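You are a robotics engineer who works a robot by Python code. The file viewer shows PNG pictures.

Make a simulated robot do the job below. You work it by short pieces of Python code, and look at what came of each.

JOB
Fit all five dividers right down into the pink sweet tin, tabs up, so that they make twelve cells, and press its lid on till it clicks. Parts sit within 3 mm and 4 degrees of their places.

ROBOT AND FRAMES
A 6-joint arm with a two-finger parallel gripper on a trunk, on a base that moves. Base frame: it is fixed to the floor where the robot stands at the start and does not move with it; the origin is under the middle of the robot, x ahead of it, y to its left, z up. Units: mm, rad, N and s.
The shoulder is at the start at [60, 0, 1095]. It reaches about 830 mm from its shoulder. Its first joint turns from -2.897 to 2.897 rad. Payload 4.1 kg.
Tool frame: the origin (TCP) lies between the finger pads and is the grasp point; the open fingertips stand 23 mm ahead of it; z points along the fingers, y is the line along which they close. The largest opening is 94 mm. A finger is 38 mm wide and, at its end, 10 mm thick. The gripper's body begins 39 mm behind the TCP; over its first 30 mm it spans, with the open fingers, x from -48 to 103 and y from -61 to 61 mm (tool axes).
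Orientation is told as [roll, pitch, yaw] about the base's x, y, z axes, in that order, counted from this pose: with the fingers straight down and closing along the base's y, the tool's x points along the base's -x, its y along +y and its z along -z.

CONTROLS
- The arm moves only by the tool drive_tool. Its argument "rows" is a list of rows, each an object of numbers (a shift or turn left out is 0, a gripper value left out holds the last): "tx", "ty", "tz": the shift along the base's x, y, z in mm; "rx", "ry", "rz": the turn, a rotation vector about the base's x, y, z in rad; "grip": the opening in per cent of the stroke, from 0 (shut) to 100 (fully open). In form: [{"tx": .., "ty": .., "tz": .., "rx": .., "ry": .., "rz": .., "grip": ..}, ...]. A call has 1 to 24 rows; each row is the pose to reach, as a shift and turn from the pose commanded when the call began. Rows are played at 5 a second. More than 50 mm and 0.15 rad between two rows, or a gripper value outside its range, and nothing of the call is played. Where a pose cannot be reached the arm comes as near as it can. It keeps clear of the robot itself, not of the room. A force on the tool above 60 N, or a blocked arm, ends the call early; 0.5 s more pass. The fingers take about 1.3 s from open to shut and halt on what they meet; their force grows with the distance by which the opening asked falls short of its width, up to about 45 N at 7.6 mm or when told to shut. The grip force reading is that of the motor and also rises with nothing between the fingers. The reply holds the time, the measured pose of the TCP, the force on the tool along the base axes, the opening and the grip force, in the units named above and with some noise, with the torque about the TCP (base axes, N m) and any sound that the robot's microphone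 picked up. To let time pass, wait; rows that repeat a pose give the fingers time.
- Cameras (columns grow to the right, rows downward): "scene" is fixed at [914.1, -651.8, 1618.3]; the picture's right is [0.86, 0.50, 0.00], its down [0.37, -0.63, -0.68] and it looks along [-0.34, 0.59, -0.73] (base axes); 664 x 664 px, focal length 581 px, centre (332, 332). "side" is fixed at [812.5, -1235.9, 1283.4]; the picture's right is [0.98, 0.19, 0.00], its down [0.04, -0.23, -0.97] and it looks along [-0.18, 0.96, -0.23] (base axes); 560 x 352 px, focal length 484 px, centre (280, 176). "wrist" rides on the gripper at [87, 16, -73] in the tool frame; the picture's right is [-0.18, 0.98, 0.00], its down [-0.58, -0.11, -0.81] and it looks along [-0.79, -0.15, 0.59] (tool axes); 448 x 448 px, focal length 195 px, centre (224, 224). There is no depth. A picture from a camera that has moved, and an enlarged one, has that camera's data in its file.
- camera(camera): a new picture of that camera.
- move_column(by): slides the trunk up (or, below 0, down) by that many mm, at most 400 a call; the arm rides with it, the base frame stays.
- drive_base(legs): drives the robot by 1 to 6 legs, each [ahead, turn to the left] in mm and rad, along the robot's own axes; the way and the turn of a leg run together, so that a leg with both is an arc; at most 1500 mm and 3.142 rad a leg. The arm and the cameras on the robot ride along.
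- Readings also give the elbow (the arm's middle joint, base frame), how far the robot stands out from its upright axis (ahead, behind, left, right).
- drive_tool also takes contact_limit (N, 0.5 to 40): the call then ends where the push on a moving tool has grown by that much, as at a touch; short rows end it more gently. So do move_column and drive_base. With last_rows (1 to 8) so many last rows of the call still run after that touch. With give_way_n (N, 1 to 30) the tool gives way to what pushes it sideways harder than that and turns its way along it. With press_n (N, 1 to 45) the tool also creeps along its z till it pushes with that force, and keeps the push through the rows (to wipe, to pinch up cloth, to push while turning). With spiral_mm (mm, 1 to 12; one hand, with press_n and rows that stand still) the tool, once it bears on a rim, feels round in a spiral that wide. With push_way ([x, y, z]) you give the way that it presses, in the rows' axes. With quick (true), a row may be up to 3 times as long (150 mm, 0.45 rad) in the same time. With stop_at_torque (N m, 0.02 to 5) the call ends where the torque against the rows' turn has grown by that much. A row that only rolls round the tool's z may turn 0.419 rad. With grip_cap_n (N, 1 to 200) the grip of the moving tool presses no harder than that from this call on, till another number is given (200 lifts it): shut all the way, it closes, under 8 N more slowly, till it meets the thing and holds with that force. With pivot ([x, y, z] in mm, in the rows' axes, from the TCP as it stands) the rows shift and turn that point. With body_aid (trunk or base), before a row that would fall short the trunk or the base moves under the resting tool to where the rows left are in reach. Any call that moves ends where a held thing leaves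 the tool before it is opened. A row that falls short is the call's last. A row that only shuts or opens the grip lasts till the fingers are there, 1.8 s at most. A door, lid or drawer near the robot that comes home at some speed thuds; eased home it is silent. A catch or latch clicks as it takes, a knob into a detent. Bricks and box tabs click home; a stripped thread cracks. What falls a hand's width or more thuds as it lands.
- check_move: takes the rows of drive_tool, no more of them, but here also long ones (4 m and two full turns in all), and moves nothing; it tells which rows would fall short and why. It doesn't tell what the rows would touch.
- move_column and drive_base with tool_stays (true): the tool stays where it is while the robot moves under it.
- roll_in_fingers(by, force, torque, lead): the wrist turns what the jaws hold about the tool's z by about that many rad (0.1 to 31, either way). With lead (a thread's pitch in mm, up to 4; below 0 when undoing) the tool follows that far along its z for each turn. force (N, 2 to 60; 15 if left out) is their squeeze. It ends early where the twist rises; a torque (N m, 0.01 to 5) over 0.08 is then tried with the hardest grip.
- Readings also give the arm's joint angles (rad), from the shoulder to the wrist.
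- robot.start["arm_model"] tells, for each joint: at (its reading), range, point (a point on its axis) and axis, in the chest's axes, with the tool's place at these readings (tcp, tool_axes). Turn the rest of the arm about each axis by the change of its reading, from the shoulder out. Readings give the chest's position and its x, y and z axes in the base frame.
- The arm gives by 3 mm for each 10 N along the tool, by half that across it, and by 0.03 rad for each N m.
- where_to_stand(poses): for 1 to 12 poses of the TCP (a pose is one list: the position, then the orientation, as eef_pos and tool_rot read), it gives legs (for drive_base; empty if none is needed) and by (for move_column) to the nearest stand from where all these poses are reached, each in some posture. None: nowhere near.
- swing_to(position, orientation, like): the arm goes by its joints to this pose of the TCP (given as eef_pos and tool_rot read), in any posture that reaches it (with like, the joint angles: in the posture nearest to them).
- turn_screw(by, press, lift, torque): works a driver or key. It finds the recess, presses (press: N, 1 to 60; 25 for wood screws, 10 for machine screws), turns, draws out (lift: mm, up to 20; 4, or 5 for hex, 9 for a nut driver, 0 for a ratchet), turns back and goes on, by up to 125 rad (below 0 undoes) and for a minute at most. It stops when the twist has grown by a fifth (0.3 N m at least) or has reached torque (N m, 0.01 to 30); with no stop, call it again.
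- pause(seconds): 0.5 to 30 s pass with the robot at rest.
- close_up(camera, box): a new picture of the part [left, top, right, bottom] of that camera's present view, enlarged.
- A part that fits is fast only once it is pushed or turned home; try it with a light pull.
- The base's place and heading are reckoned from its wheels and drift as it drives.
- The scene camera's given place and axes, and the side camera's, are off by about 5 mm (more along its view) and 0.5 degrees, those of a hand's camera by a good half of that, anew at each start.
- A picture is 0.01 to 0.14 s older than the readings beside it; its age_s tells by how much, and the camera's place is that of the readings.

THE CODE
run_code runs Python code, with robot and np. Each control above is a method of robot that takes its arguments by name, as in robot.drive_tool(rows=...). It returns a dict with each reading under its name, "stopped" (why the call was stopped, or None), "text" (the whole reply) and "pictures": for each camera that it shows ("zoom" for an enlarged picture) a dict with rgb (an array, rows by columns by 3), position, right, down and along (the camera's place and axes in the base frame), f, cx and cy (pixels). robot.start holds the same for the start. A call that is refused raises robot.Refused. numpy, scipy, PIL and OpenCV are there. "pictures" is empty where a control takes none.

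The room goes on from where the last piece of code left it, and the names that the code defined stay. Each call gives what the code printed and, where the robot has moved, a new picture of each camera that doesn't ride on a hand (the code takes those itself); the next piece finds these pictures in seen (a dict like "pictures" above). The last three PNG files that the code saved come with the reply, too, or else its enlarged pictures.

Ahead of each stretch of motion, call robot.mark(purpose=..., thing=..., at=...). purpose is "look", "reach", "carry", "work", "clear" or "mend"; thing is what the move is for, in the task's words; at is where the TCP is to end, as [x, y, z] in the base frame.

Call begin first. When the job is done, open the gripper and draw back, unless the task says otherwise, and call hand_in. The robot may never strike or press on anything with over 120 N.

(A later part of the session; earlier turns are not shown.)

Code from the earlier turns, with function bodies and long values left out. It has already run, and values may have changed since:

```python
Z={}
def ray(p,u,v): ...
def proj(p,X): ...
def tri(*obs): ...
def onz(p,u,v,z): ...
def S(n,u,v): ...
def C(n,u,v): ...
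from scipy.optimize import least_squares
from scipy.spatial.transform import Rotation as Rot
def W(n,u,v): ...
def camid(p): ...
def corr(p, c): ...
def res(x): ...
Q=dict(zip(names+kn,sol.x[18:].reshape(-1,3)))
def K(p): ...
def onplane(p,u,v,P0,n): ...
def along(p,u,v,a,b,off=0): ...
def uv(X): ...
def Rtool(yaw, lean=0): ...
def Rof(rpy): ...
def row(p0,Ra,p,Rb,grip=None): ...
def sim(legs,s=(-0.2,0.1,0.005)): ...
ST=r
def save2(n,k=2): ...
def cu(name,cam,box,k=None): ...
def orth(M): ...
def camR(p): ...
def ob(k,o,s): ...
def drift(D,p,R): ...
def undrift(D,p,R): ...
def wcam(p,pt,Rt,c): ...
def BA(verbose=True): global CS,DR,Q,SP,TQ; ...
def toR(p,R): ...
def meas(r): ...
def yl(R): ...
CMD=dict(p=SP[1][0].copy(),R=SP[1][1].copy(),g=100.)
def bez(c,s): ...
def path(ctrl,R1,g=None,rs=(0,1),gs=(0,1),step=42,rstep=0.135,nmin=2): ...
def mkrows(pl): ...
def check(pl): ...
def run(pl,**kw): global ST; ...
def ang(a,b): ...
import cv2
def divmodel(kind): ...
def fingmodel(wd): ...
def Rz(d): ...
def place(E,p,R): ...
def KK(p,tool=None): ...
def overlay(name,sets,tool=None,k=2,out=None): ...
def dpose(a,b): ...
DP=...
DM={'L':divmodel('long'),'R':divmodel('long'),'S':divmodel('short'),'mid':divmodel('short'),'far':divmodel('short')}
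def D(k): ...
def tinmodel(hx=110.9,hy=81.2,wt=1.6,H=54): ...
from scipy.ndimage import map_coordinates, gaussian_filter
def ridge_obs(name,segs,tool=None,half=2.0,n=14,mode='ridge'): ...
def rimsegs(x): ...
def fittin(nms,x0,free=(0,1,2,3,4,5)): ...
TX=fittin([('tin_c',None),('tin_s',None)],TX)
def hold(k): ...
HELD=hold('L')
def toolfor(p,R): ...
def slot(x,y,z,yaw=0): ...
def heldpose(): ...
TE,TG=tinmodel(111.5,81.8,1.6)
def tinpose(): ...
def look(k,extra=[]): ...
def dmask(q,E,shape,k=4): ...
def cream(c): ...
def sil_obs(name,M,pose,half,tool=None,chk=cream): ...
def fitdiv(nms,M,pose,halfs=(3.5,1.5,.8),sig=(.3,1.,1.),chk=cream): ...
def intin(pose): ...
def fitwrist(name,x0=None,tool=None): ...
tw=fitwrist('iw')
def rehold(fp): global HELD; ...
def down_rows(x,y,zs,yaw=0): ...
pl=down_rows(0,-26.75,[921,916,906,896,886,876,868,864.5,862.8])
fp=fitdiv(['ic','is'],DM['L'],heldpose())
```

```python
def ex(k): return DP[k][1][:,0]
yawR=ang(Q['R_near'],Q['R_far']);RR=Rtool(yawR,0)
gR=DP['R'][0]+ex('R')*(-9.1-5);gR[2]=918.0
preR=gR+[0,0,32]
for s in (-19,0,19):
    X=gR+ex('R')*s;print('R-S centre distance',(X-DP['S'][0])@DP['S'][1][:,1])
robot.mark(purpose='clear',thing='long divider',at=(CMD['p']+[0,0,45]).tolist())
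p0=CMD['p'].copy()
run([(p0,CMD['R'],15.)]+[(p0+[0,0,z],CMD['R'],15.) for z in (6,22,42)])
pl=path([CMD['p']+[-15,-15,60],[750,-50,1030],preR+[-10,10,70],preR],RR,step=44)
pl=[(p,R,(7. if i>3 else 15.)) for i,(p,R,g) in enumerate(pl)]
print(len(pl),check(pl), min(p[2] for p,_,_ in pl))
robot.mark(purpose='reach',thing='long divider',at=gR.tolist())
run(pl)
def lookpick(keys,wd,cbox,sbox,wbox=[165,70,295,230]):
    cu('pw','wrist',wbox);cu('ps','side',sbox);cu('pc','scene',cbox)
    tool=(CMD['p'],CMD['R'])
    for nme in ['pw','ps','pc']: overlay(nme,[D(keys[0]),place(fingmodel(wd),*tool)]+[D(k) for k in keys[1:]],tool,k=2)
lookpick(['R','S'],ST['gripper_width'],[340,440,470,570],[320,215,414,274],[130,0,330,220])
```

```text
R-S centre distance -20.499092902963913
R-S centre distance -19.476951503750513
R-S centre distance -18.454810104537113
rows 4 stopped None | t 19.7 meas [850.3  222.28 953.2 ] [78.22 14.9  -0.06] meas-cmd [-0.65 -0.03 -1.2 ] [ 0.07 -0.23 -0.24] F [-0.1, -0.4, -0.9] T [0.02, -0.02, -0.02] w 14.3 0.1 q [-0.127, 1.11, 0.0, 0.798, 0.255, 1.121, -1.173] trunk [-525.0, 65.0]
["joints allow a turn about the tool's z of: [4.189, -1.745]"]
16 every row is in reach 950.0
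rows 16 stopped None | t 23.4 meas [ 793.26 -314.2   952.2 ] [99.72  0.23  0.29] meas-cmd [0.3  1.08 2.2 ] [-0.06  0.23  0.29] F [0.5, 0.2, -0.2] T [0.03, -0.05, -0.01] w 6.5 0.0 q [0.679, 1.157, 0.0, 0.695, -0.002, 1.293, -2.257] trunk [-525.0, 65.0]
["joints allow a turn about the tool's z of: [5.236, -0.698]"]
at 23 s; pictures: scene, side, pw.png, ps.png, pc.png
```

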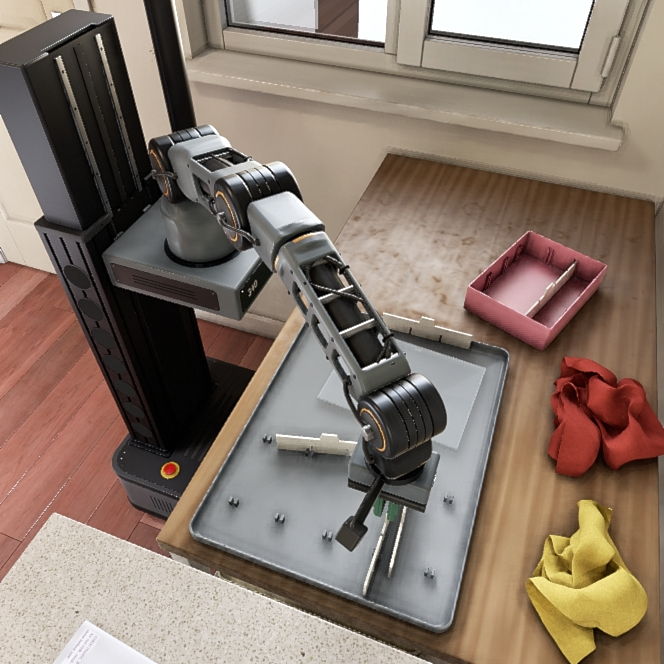

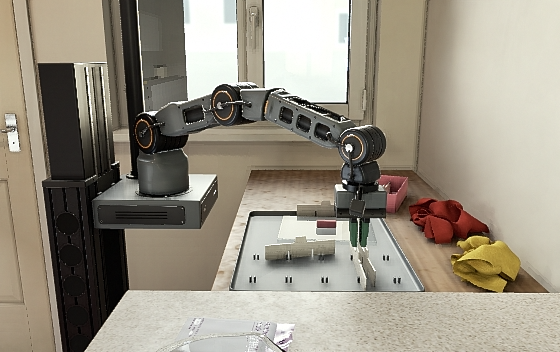

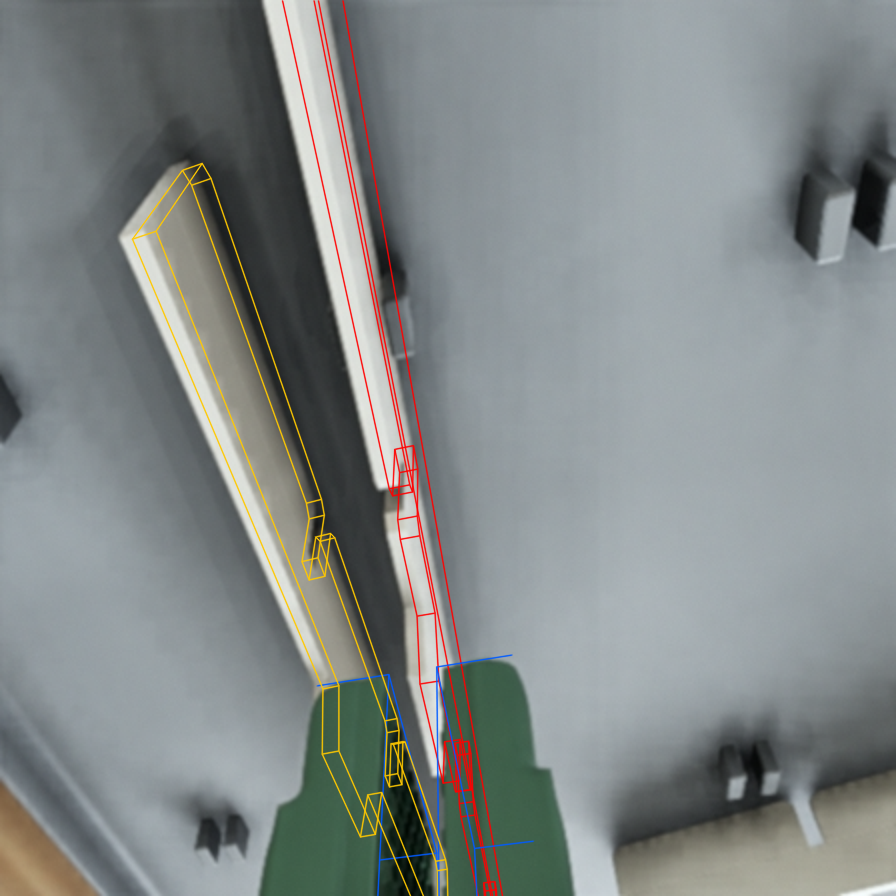

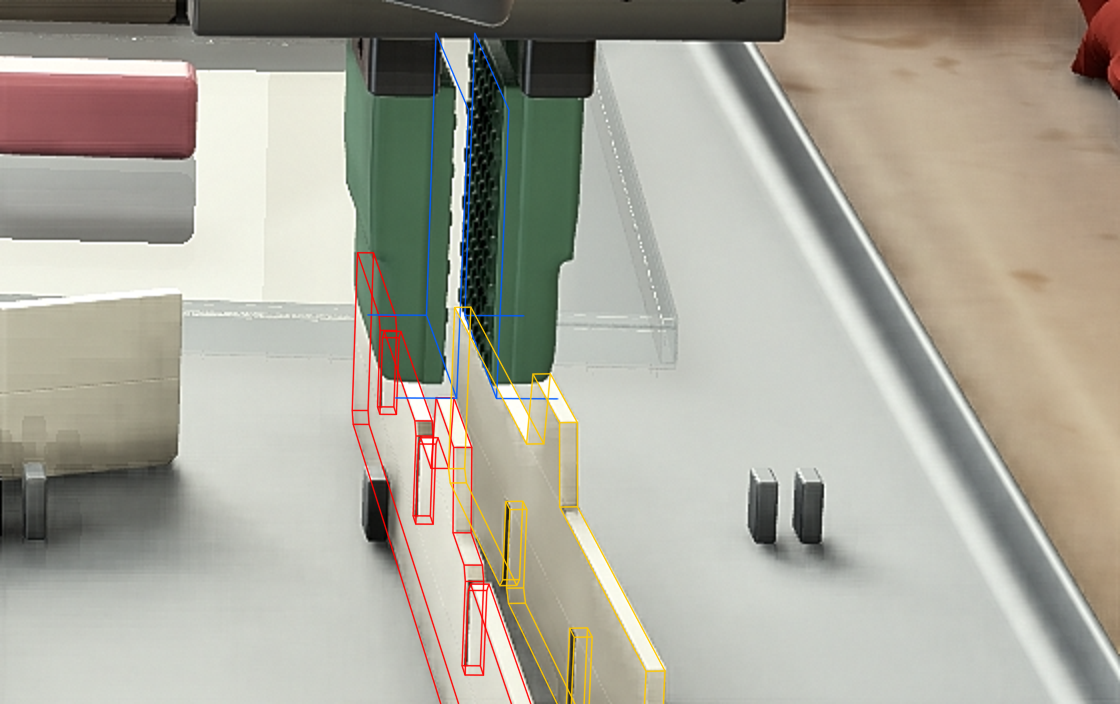

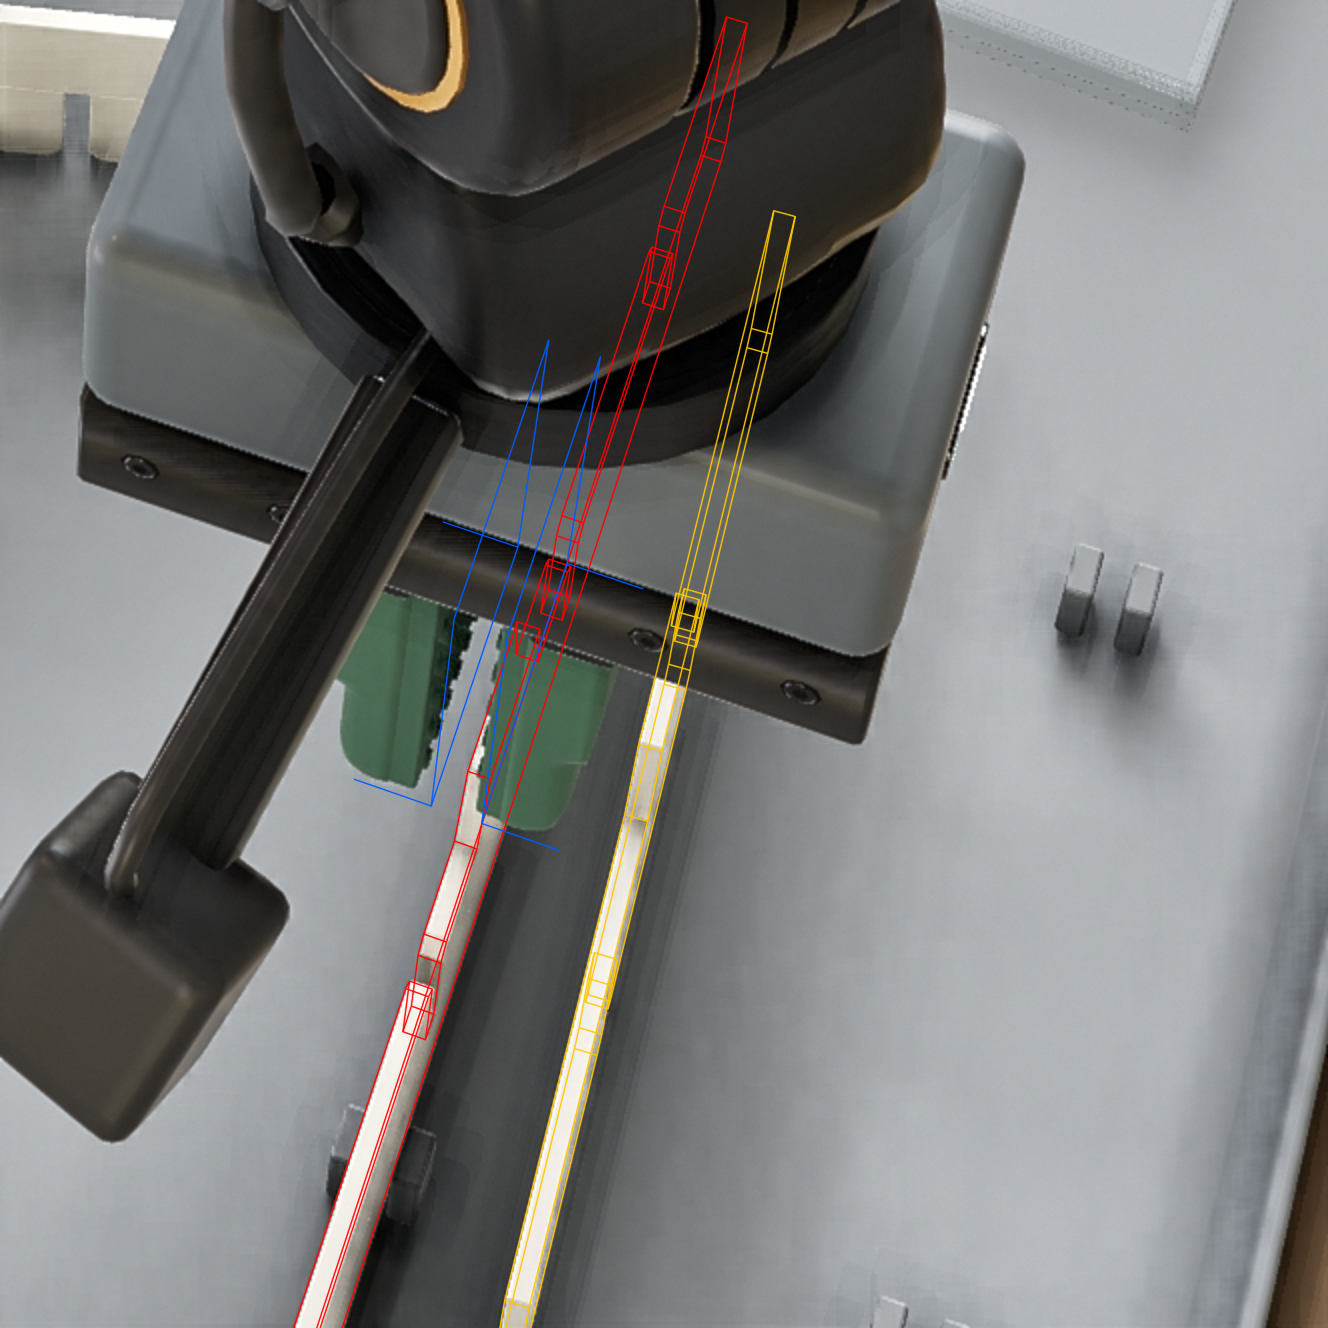

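```python
def fittool(nms,keys,halfs=(3,1.5,.8),tool=None,chk=cream,extra=None):
    tool=tool or (CMD['p'],CMD['R']);x=np.zeros(7)
    def tl(x): return tool[0]+x[:3],Rot.from_rotvec(np.radians(x[3:6])).as_matrix()@tool[1]
    for h in halfs:
        O=[(o,k) for k in keys for nm in nms for o in sil_obs(nm,DM[k],DP[k],h,tl(x),chk)]
        def f(x):
            qs={nm:KK(Z[nm],tl(x)) for nm in nms}
            return np.r_[[((proj(qs[nm],DP[k][0]+DP[k][1]@l)-u)@nn/s_+x[6])/.15 for (q,l,u,nn,s_,nm),k in O],x[:3]/3,x[3:6]/.25,x[6]/.1]
        s=least_squares(f,x,loss='soft_l1');x=s.x
    sd=np.sqrt(np.diag(np.linalg.inv(s.jac.T@s.jac)))
    print('tool shift',x[:3],'in tool axes',tool[1].T@x[:3],'rot',x[3:6],'sd',sd[:6],'n',len(O),'med',np.median(np.abs(s.fun[:len(O)])*.15).round(2));return tl(x)
cu('pw2','wrist',[120,0,448,300])
tw=fittool(['pw','pw2'],['R','S','mid'])
for nme in ['pw','ps','pc']: overlay(nme,[D('R'),place(fingmodel(6.5),*tw),D('S')],tw,k=2)
```

```text
tool shift [-1.9   0.06  2.26] in tool axes [-0.39  1.87 -2.26] rot [-0.12  0.14 -0.18] sd [0.05 0.08 0.09 0.06 0.04 0.02] n 292 med 0.04
at 23 s; pictures: pw.png, ps.png, pc.png
```

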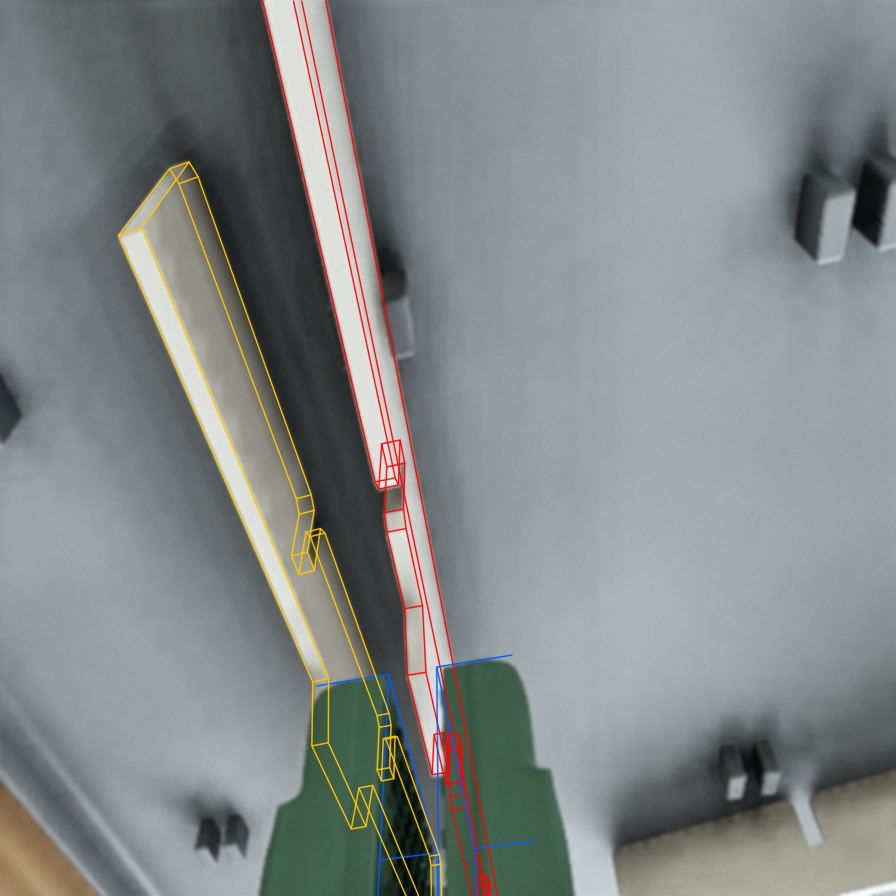

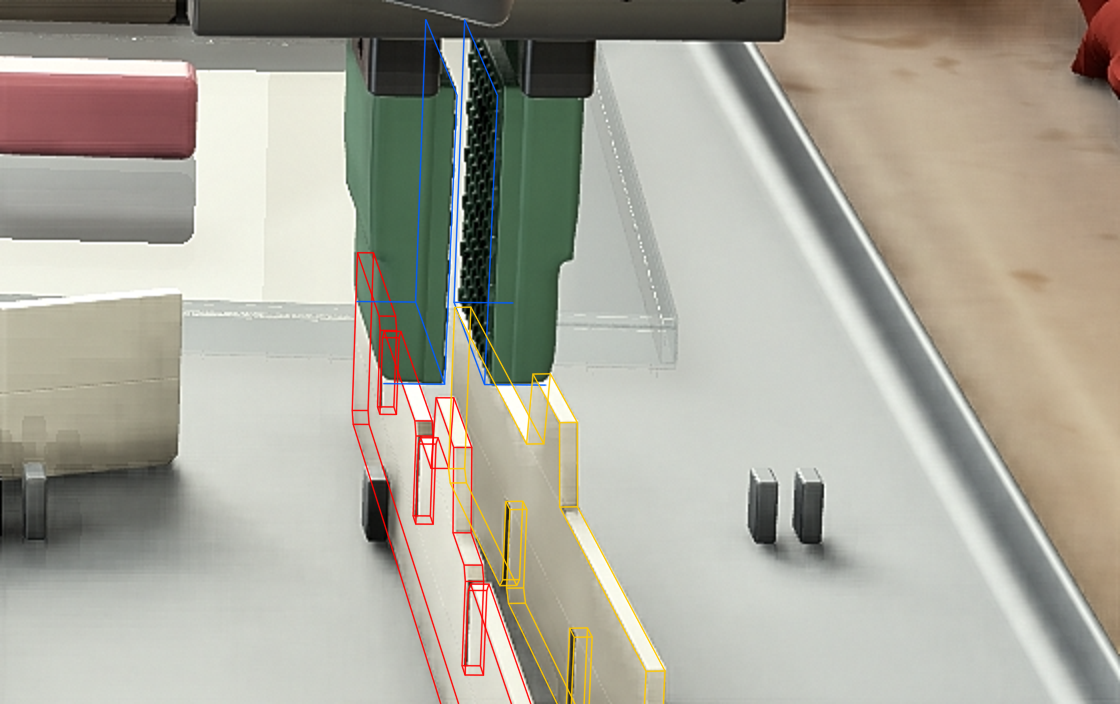

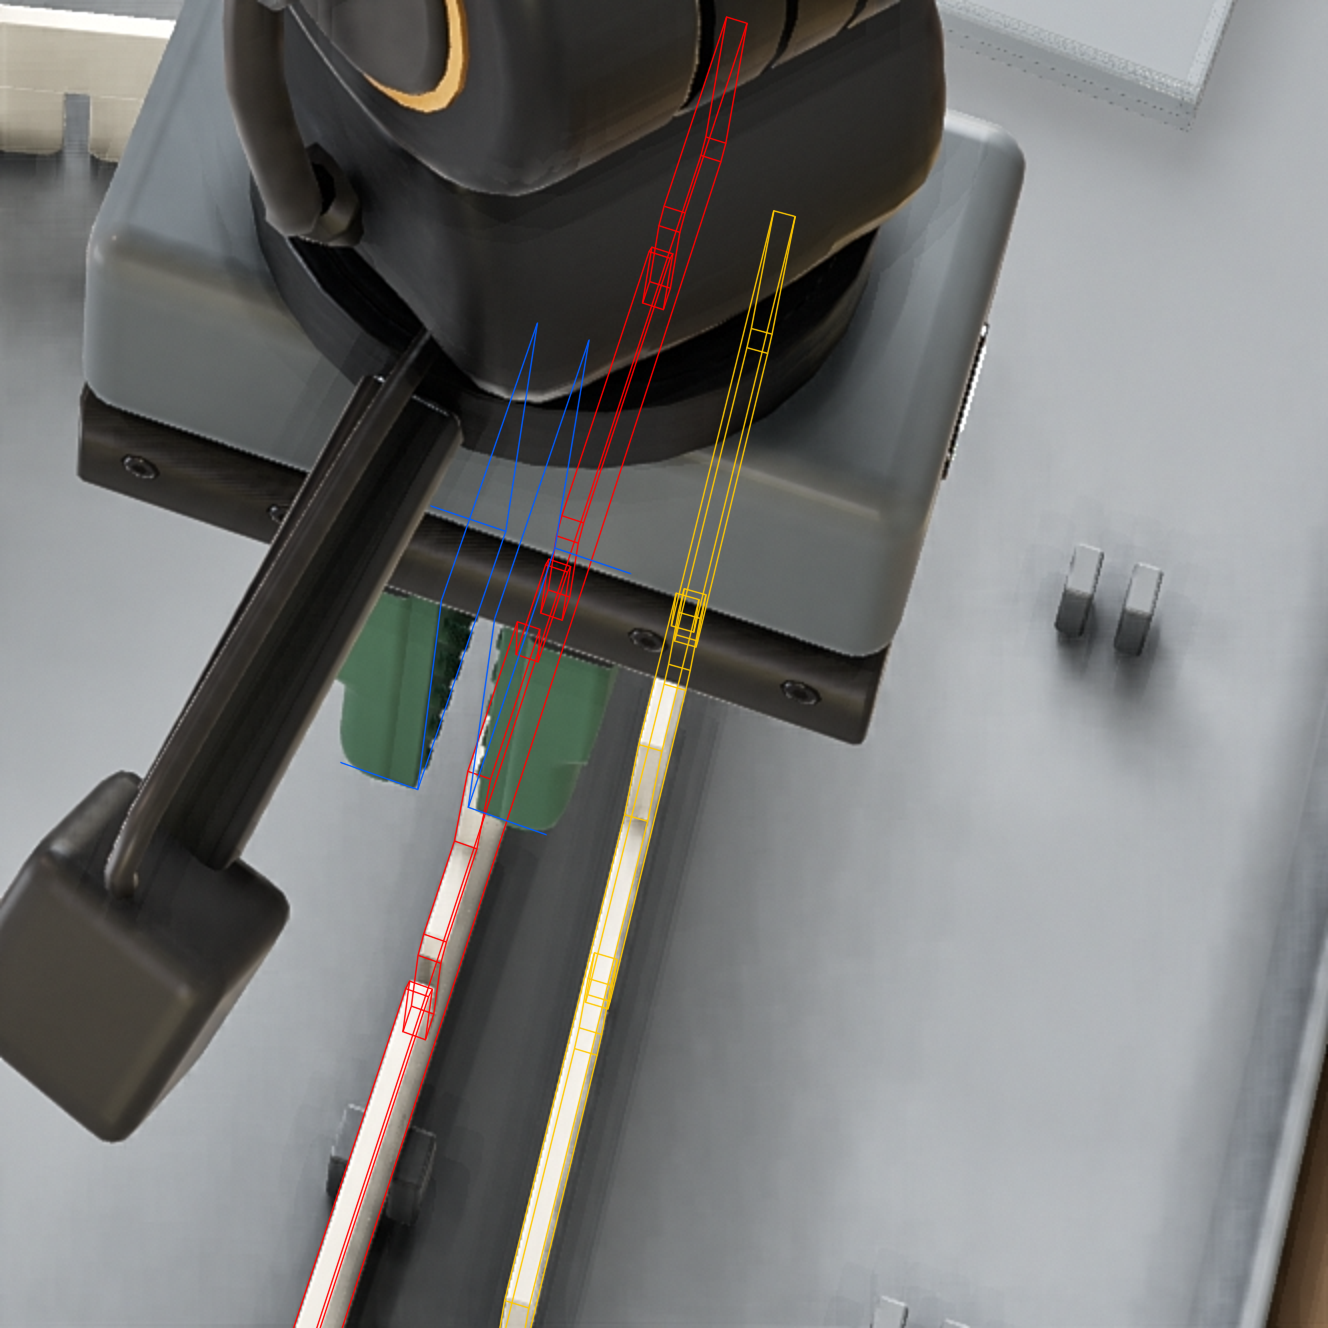

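```python
CMD['p'],CMD['R']=tw[0]-0.45*tw[1][:,1],tw[1]
pl=[(gR+[0,0,z],RR,None) for z in (30,25,17,9,3,0)]
robot.mark(purpose='reach',thing='long divider',at=gR.tolist())
r=run(pl,contact_limit=4)
lookpick(['R','S'],ST['gripper_width'],[340,440,470,570],[320,225,414,284],[130,0,330,220])
tw=fittool(['pw'],['R','S'])
```

```text
rows 6 stopped None | t 25.2 meas [ 793.36 -313.9   916.6 ] [100.06   0.23  -0.11] meas-cmd [ 0.4   1.38 -1.4 ] [ 0.28  0.23 -0.11] F [0.2, -0.5, -0.2] T [-0.02, -0.01, 0.02] w 6.5 0.1 q [0.679, 1.208, 0.0, 0.705, 0.003, 1.23, -2.264] trunk [-525.0, 65.0]
["joints allow a turn about the tool's z of: [5.236, -0.698]"]
tool shift [-0.7   0.08  0.46] in tool axes [-0.2   0.68 -0.46] rot [ 0.21 -0.    0.2 ] sd [0.11 0.14 0.22 0.19 0.18 0.06] n 144 med 0.02
at 25 s; pictures: scene, side, pw.png, ps.png, pc.png
```

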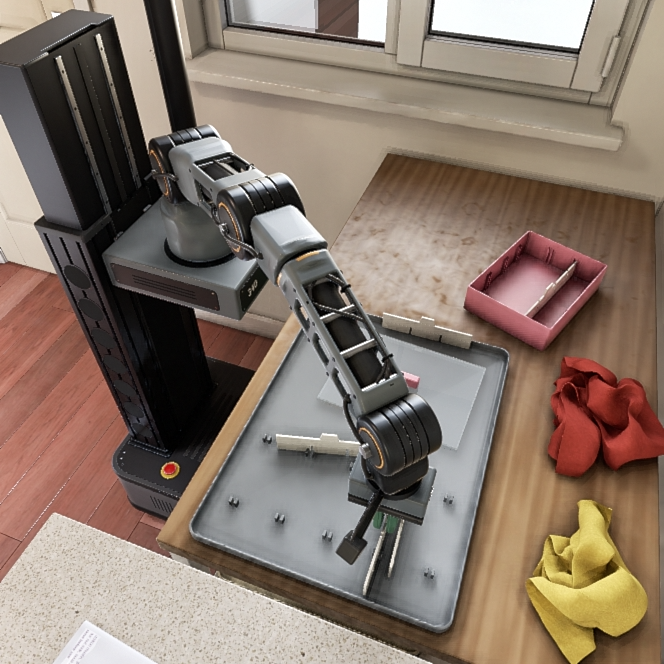

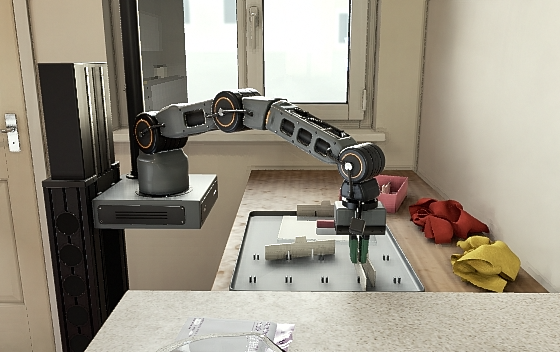

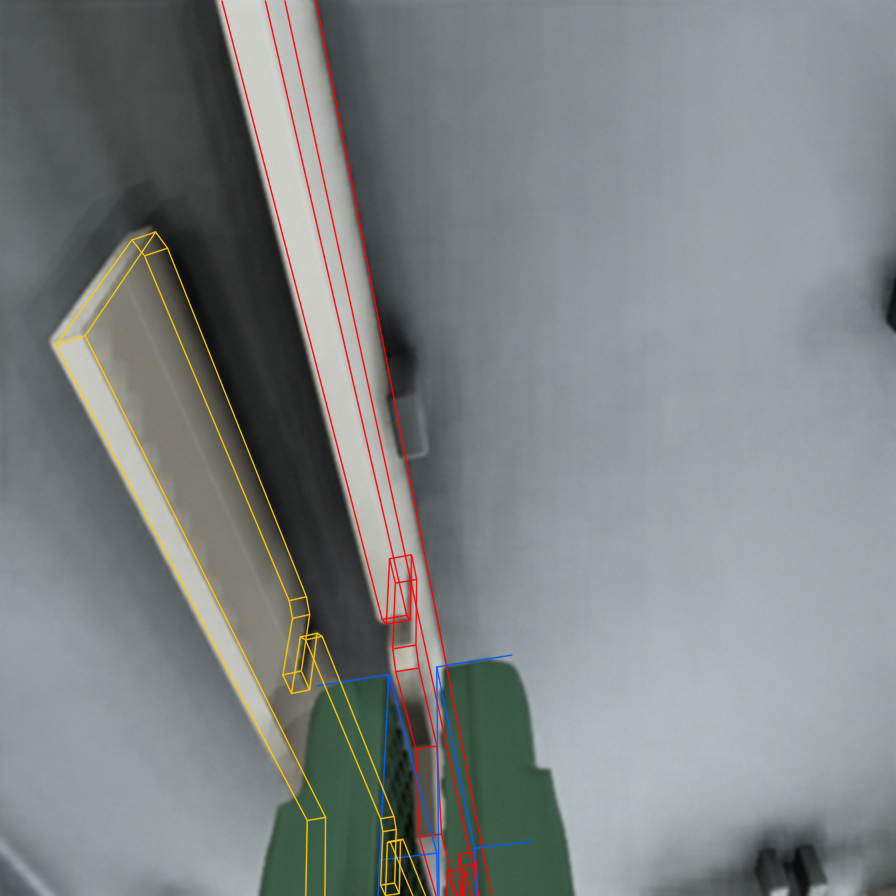

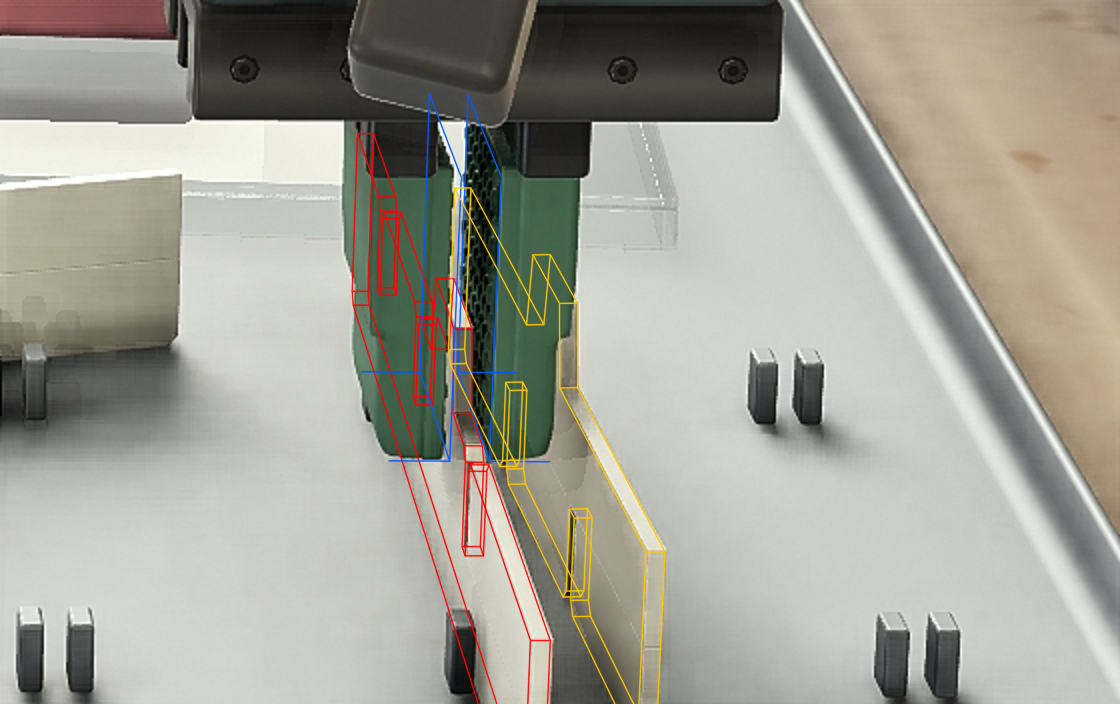

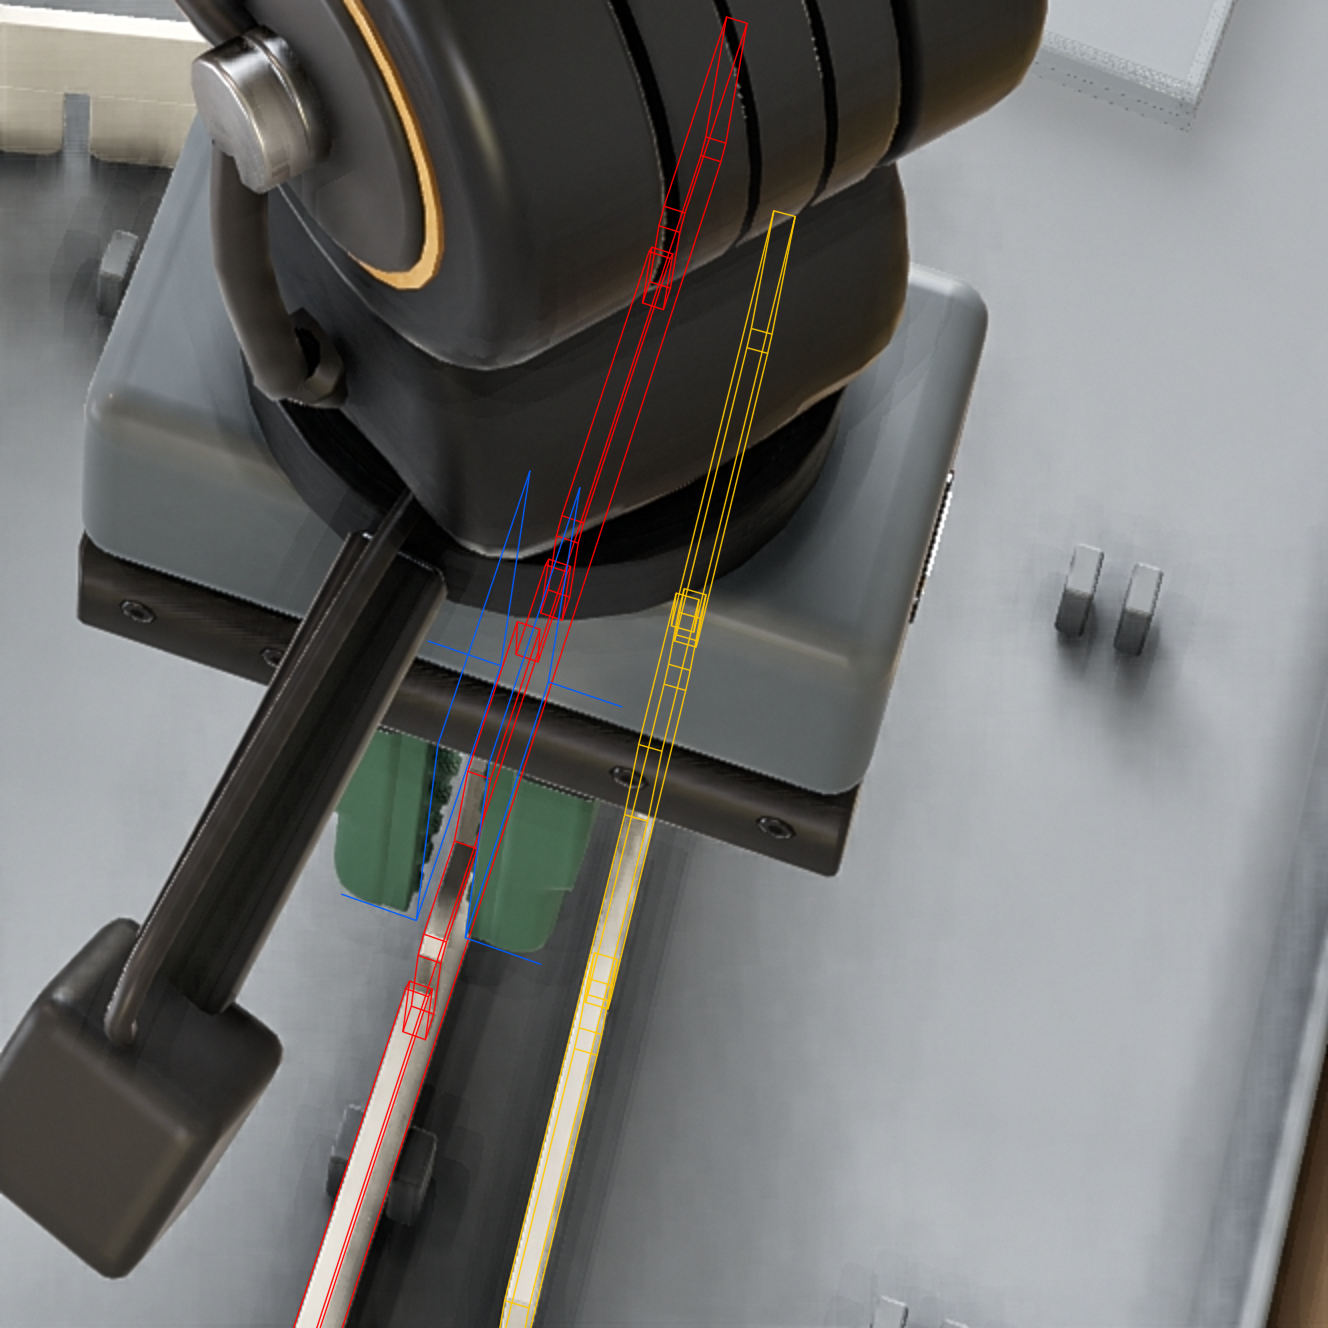

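```python
CMD['p']=CMD['p']+[-0.25,0,0.45]
HELD=hold('R')
p0=CMD['p'].copy()
robot.mark(purpose='reach',thing='long divider',at=p0.tolist())
r=run([(p0,RR,0.)])
assert r['gripper_width']>1.5
pT,RT=toolfor(*slot(0,26.75,925))
robot.mark(purpose='carry',thing='long divider',at=(pT-[0,0,60]).tolist())
up=[(p0+[0,0,z],RR,None) for z in (5,16,34,56)]
sv=dict(CMD);CMD['p']=up[-1][0]
pl=up+path([CMD['p']+[-8,0,55],[760,-50,1020],pT+[-5,-30,45],pT+[0.5,2,1.5]],RT,step=44)
CMD.update(sv)
t_=check(pl);print(len(pl),t_);assert 'every row' in t_
run(pl)
CMD['p']=pT.copy()
cu('ic','scene',[455,215,595,355]);cu('is','side',[328,152,422,211]);cu('iw','wrist',[20,0,428,300])
fp=fitdiv(['ic','is'],DM['R'],heldpose());print(intin(fp))
DP['L']=slot(0,-26.75,864.3)
for nme in ['ic','is']: overlay(nme,[place(DM['R'],*fp),place(TE,*tinpose()),place(TG,*tinpose()),D('L')],k=2)
```

```text
rows 1 stopped None | t 25.9 meas [ 793.46 -313.9   916.5 ] [100.06   0.23  -0.11] meas-cmd [ 0.75  1.38 -1.95] [ 0.28  0.23 -0.11] F [-0.1, -0.8, 0.1] T [0.0, 0.03, -0.01] w 2.3 45.4 q [0.679, 1.208, 0.0, 0.705, 0.003, 1.23, -2.264] trunk [-525.0, 65.0]
['mean force: [-0.03, -0.03, -0.08]', "joints allow a turn about the tool's z of: [5.236, -0.698]"]
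19 every row is in reach
rows 19 stopped None | t 30.2 meas [794.38 232.51 975.7 ] [78.86  0.11 -0.23] meas-cmd [-1.74  1.85 -3.78] [ 0.54  0.11 -0.23] F [-0.1, 0.4, -0.7] T [-0.01, 0.0, 0.02] w 1.8 45.4 q [-0.237, 0.951, 0.0, 1.007, -0.002, 1.178, -0.976] trunk [-525.0, 65.0]
["joints allow a turn about the tool's z of: [3.84, -1.92]"]
div shift(local) [ 0.1   0.14 -8.83] rot [-0.4   0.35  0.41] grow 0.06 sd [0.2  0.08 0.09 0.18 0.05 0.03] n [74, 43] med 0.04
(array([  0.1 ,  26.89, 916.17]), array([ 0.41,  0.36, -0.4 ]))
at 30 s; pictures: scene, side, iw.png, ic.png, is.png
```

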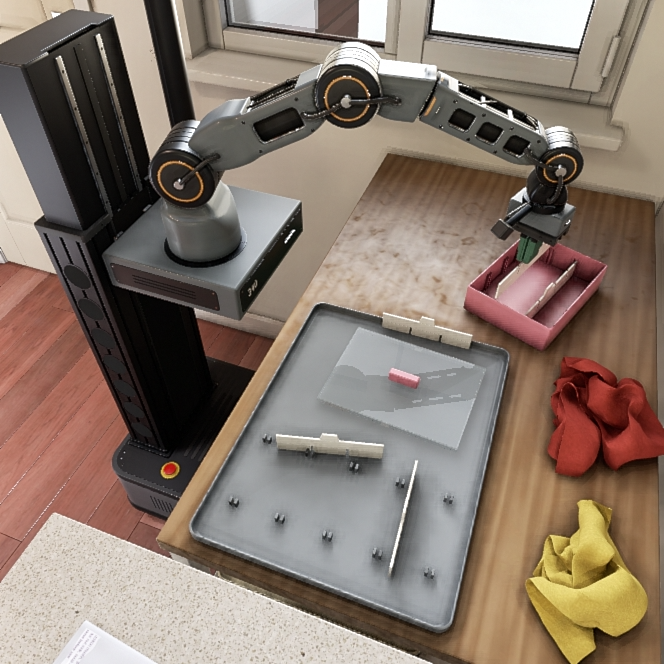

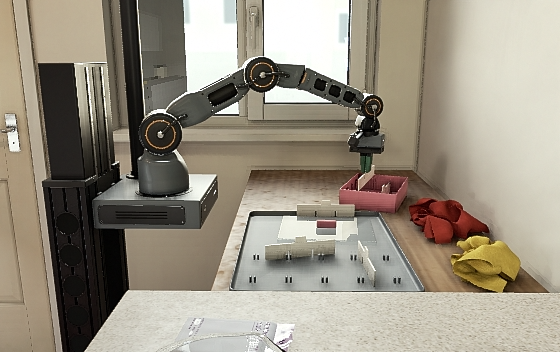

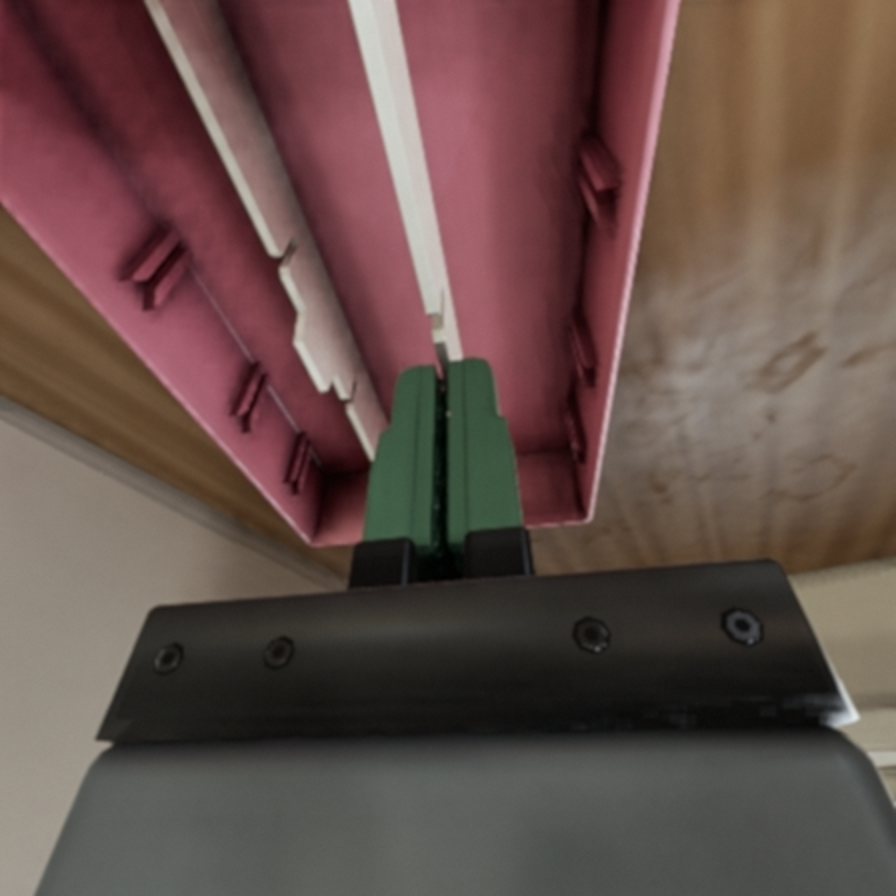

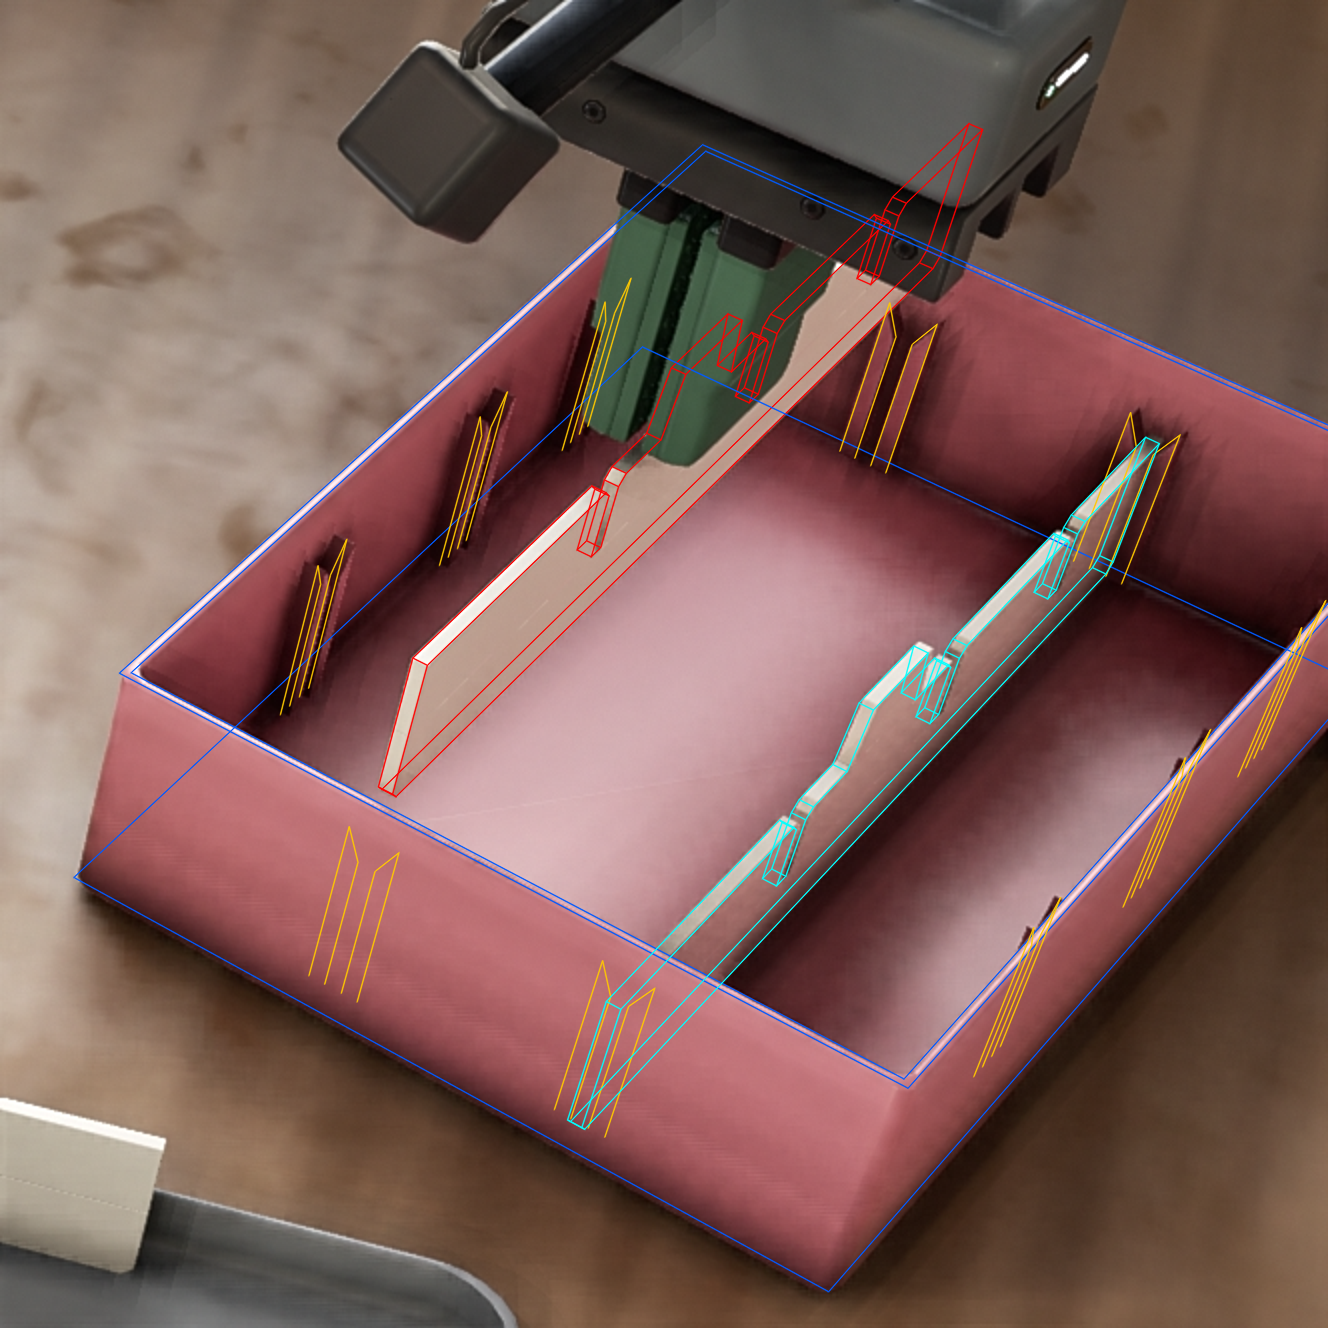

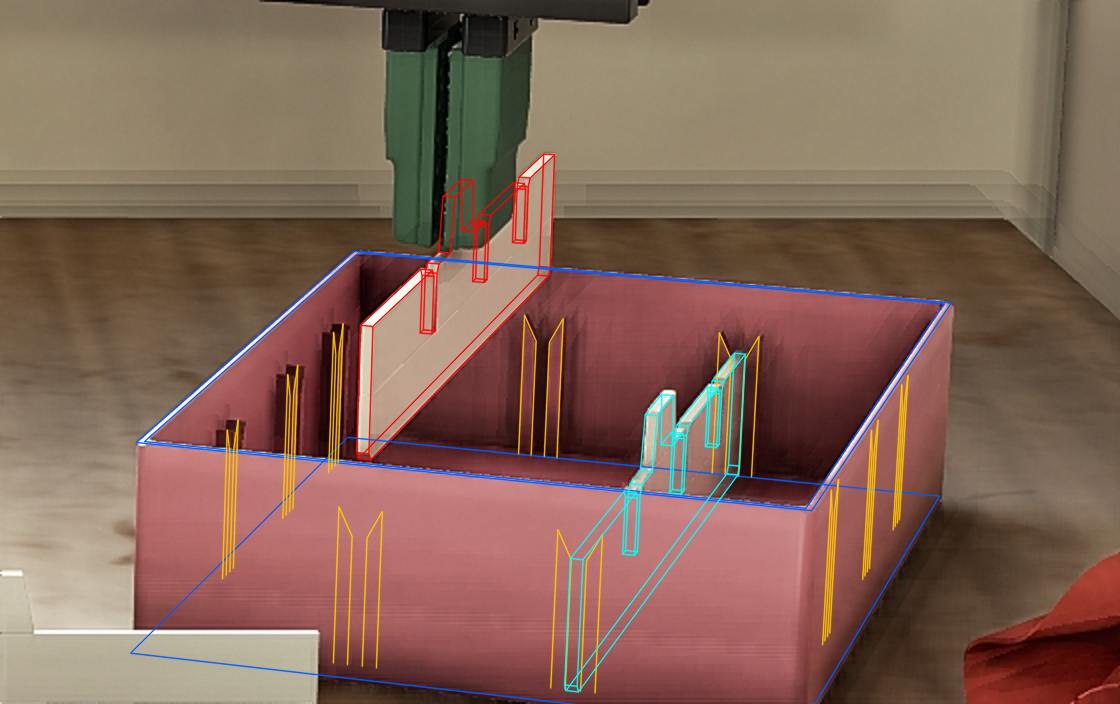

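```python
rehold(fp)
pl=down_rows(0,26.75,[912,904,895,885,876,868,864.5,862.8])
robot.mark(purpose='carry',thing='long divider',at=pl[-1][0].tolist())
run(pl,contact_limit=10)
DP['R']=slot(0,26.75,864.3)
cu('ic','scene',[455,215,595,355]);cu('is','side',[328,152,422,211]);cu('iw','wrist',[20,0,428,300])
for nme in ['ic','is']: overlay(nme,[D('R'),place(TE,*tinpose()),place(TG,*tinpose()),D('L')],k=2)
```

```text
rows 8 stopped None | t 32.9 meas [796.49 231.01 925.2 ] [78.41  0.4   0.11] meas-cmd [0.49 2.91 0.68] [ 0.49  0.05 -0.29] F [-0.3, 0.3, 2.2] T [-0.02, 0.03, 0.01] w 1.8 44.8 q [-0.232, 1.033, 0.0, 1.018, 0.009, 1.089, -0.977] trunk [-525.0, 65.0]
["joints allow a turn about the tool's z of: [3.84, -1.92]"]
at 33 s; pictures: scene, side, iw.png, ic.png, is.png
```

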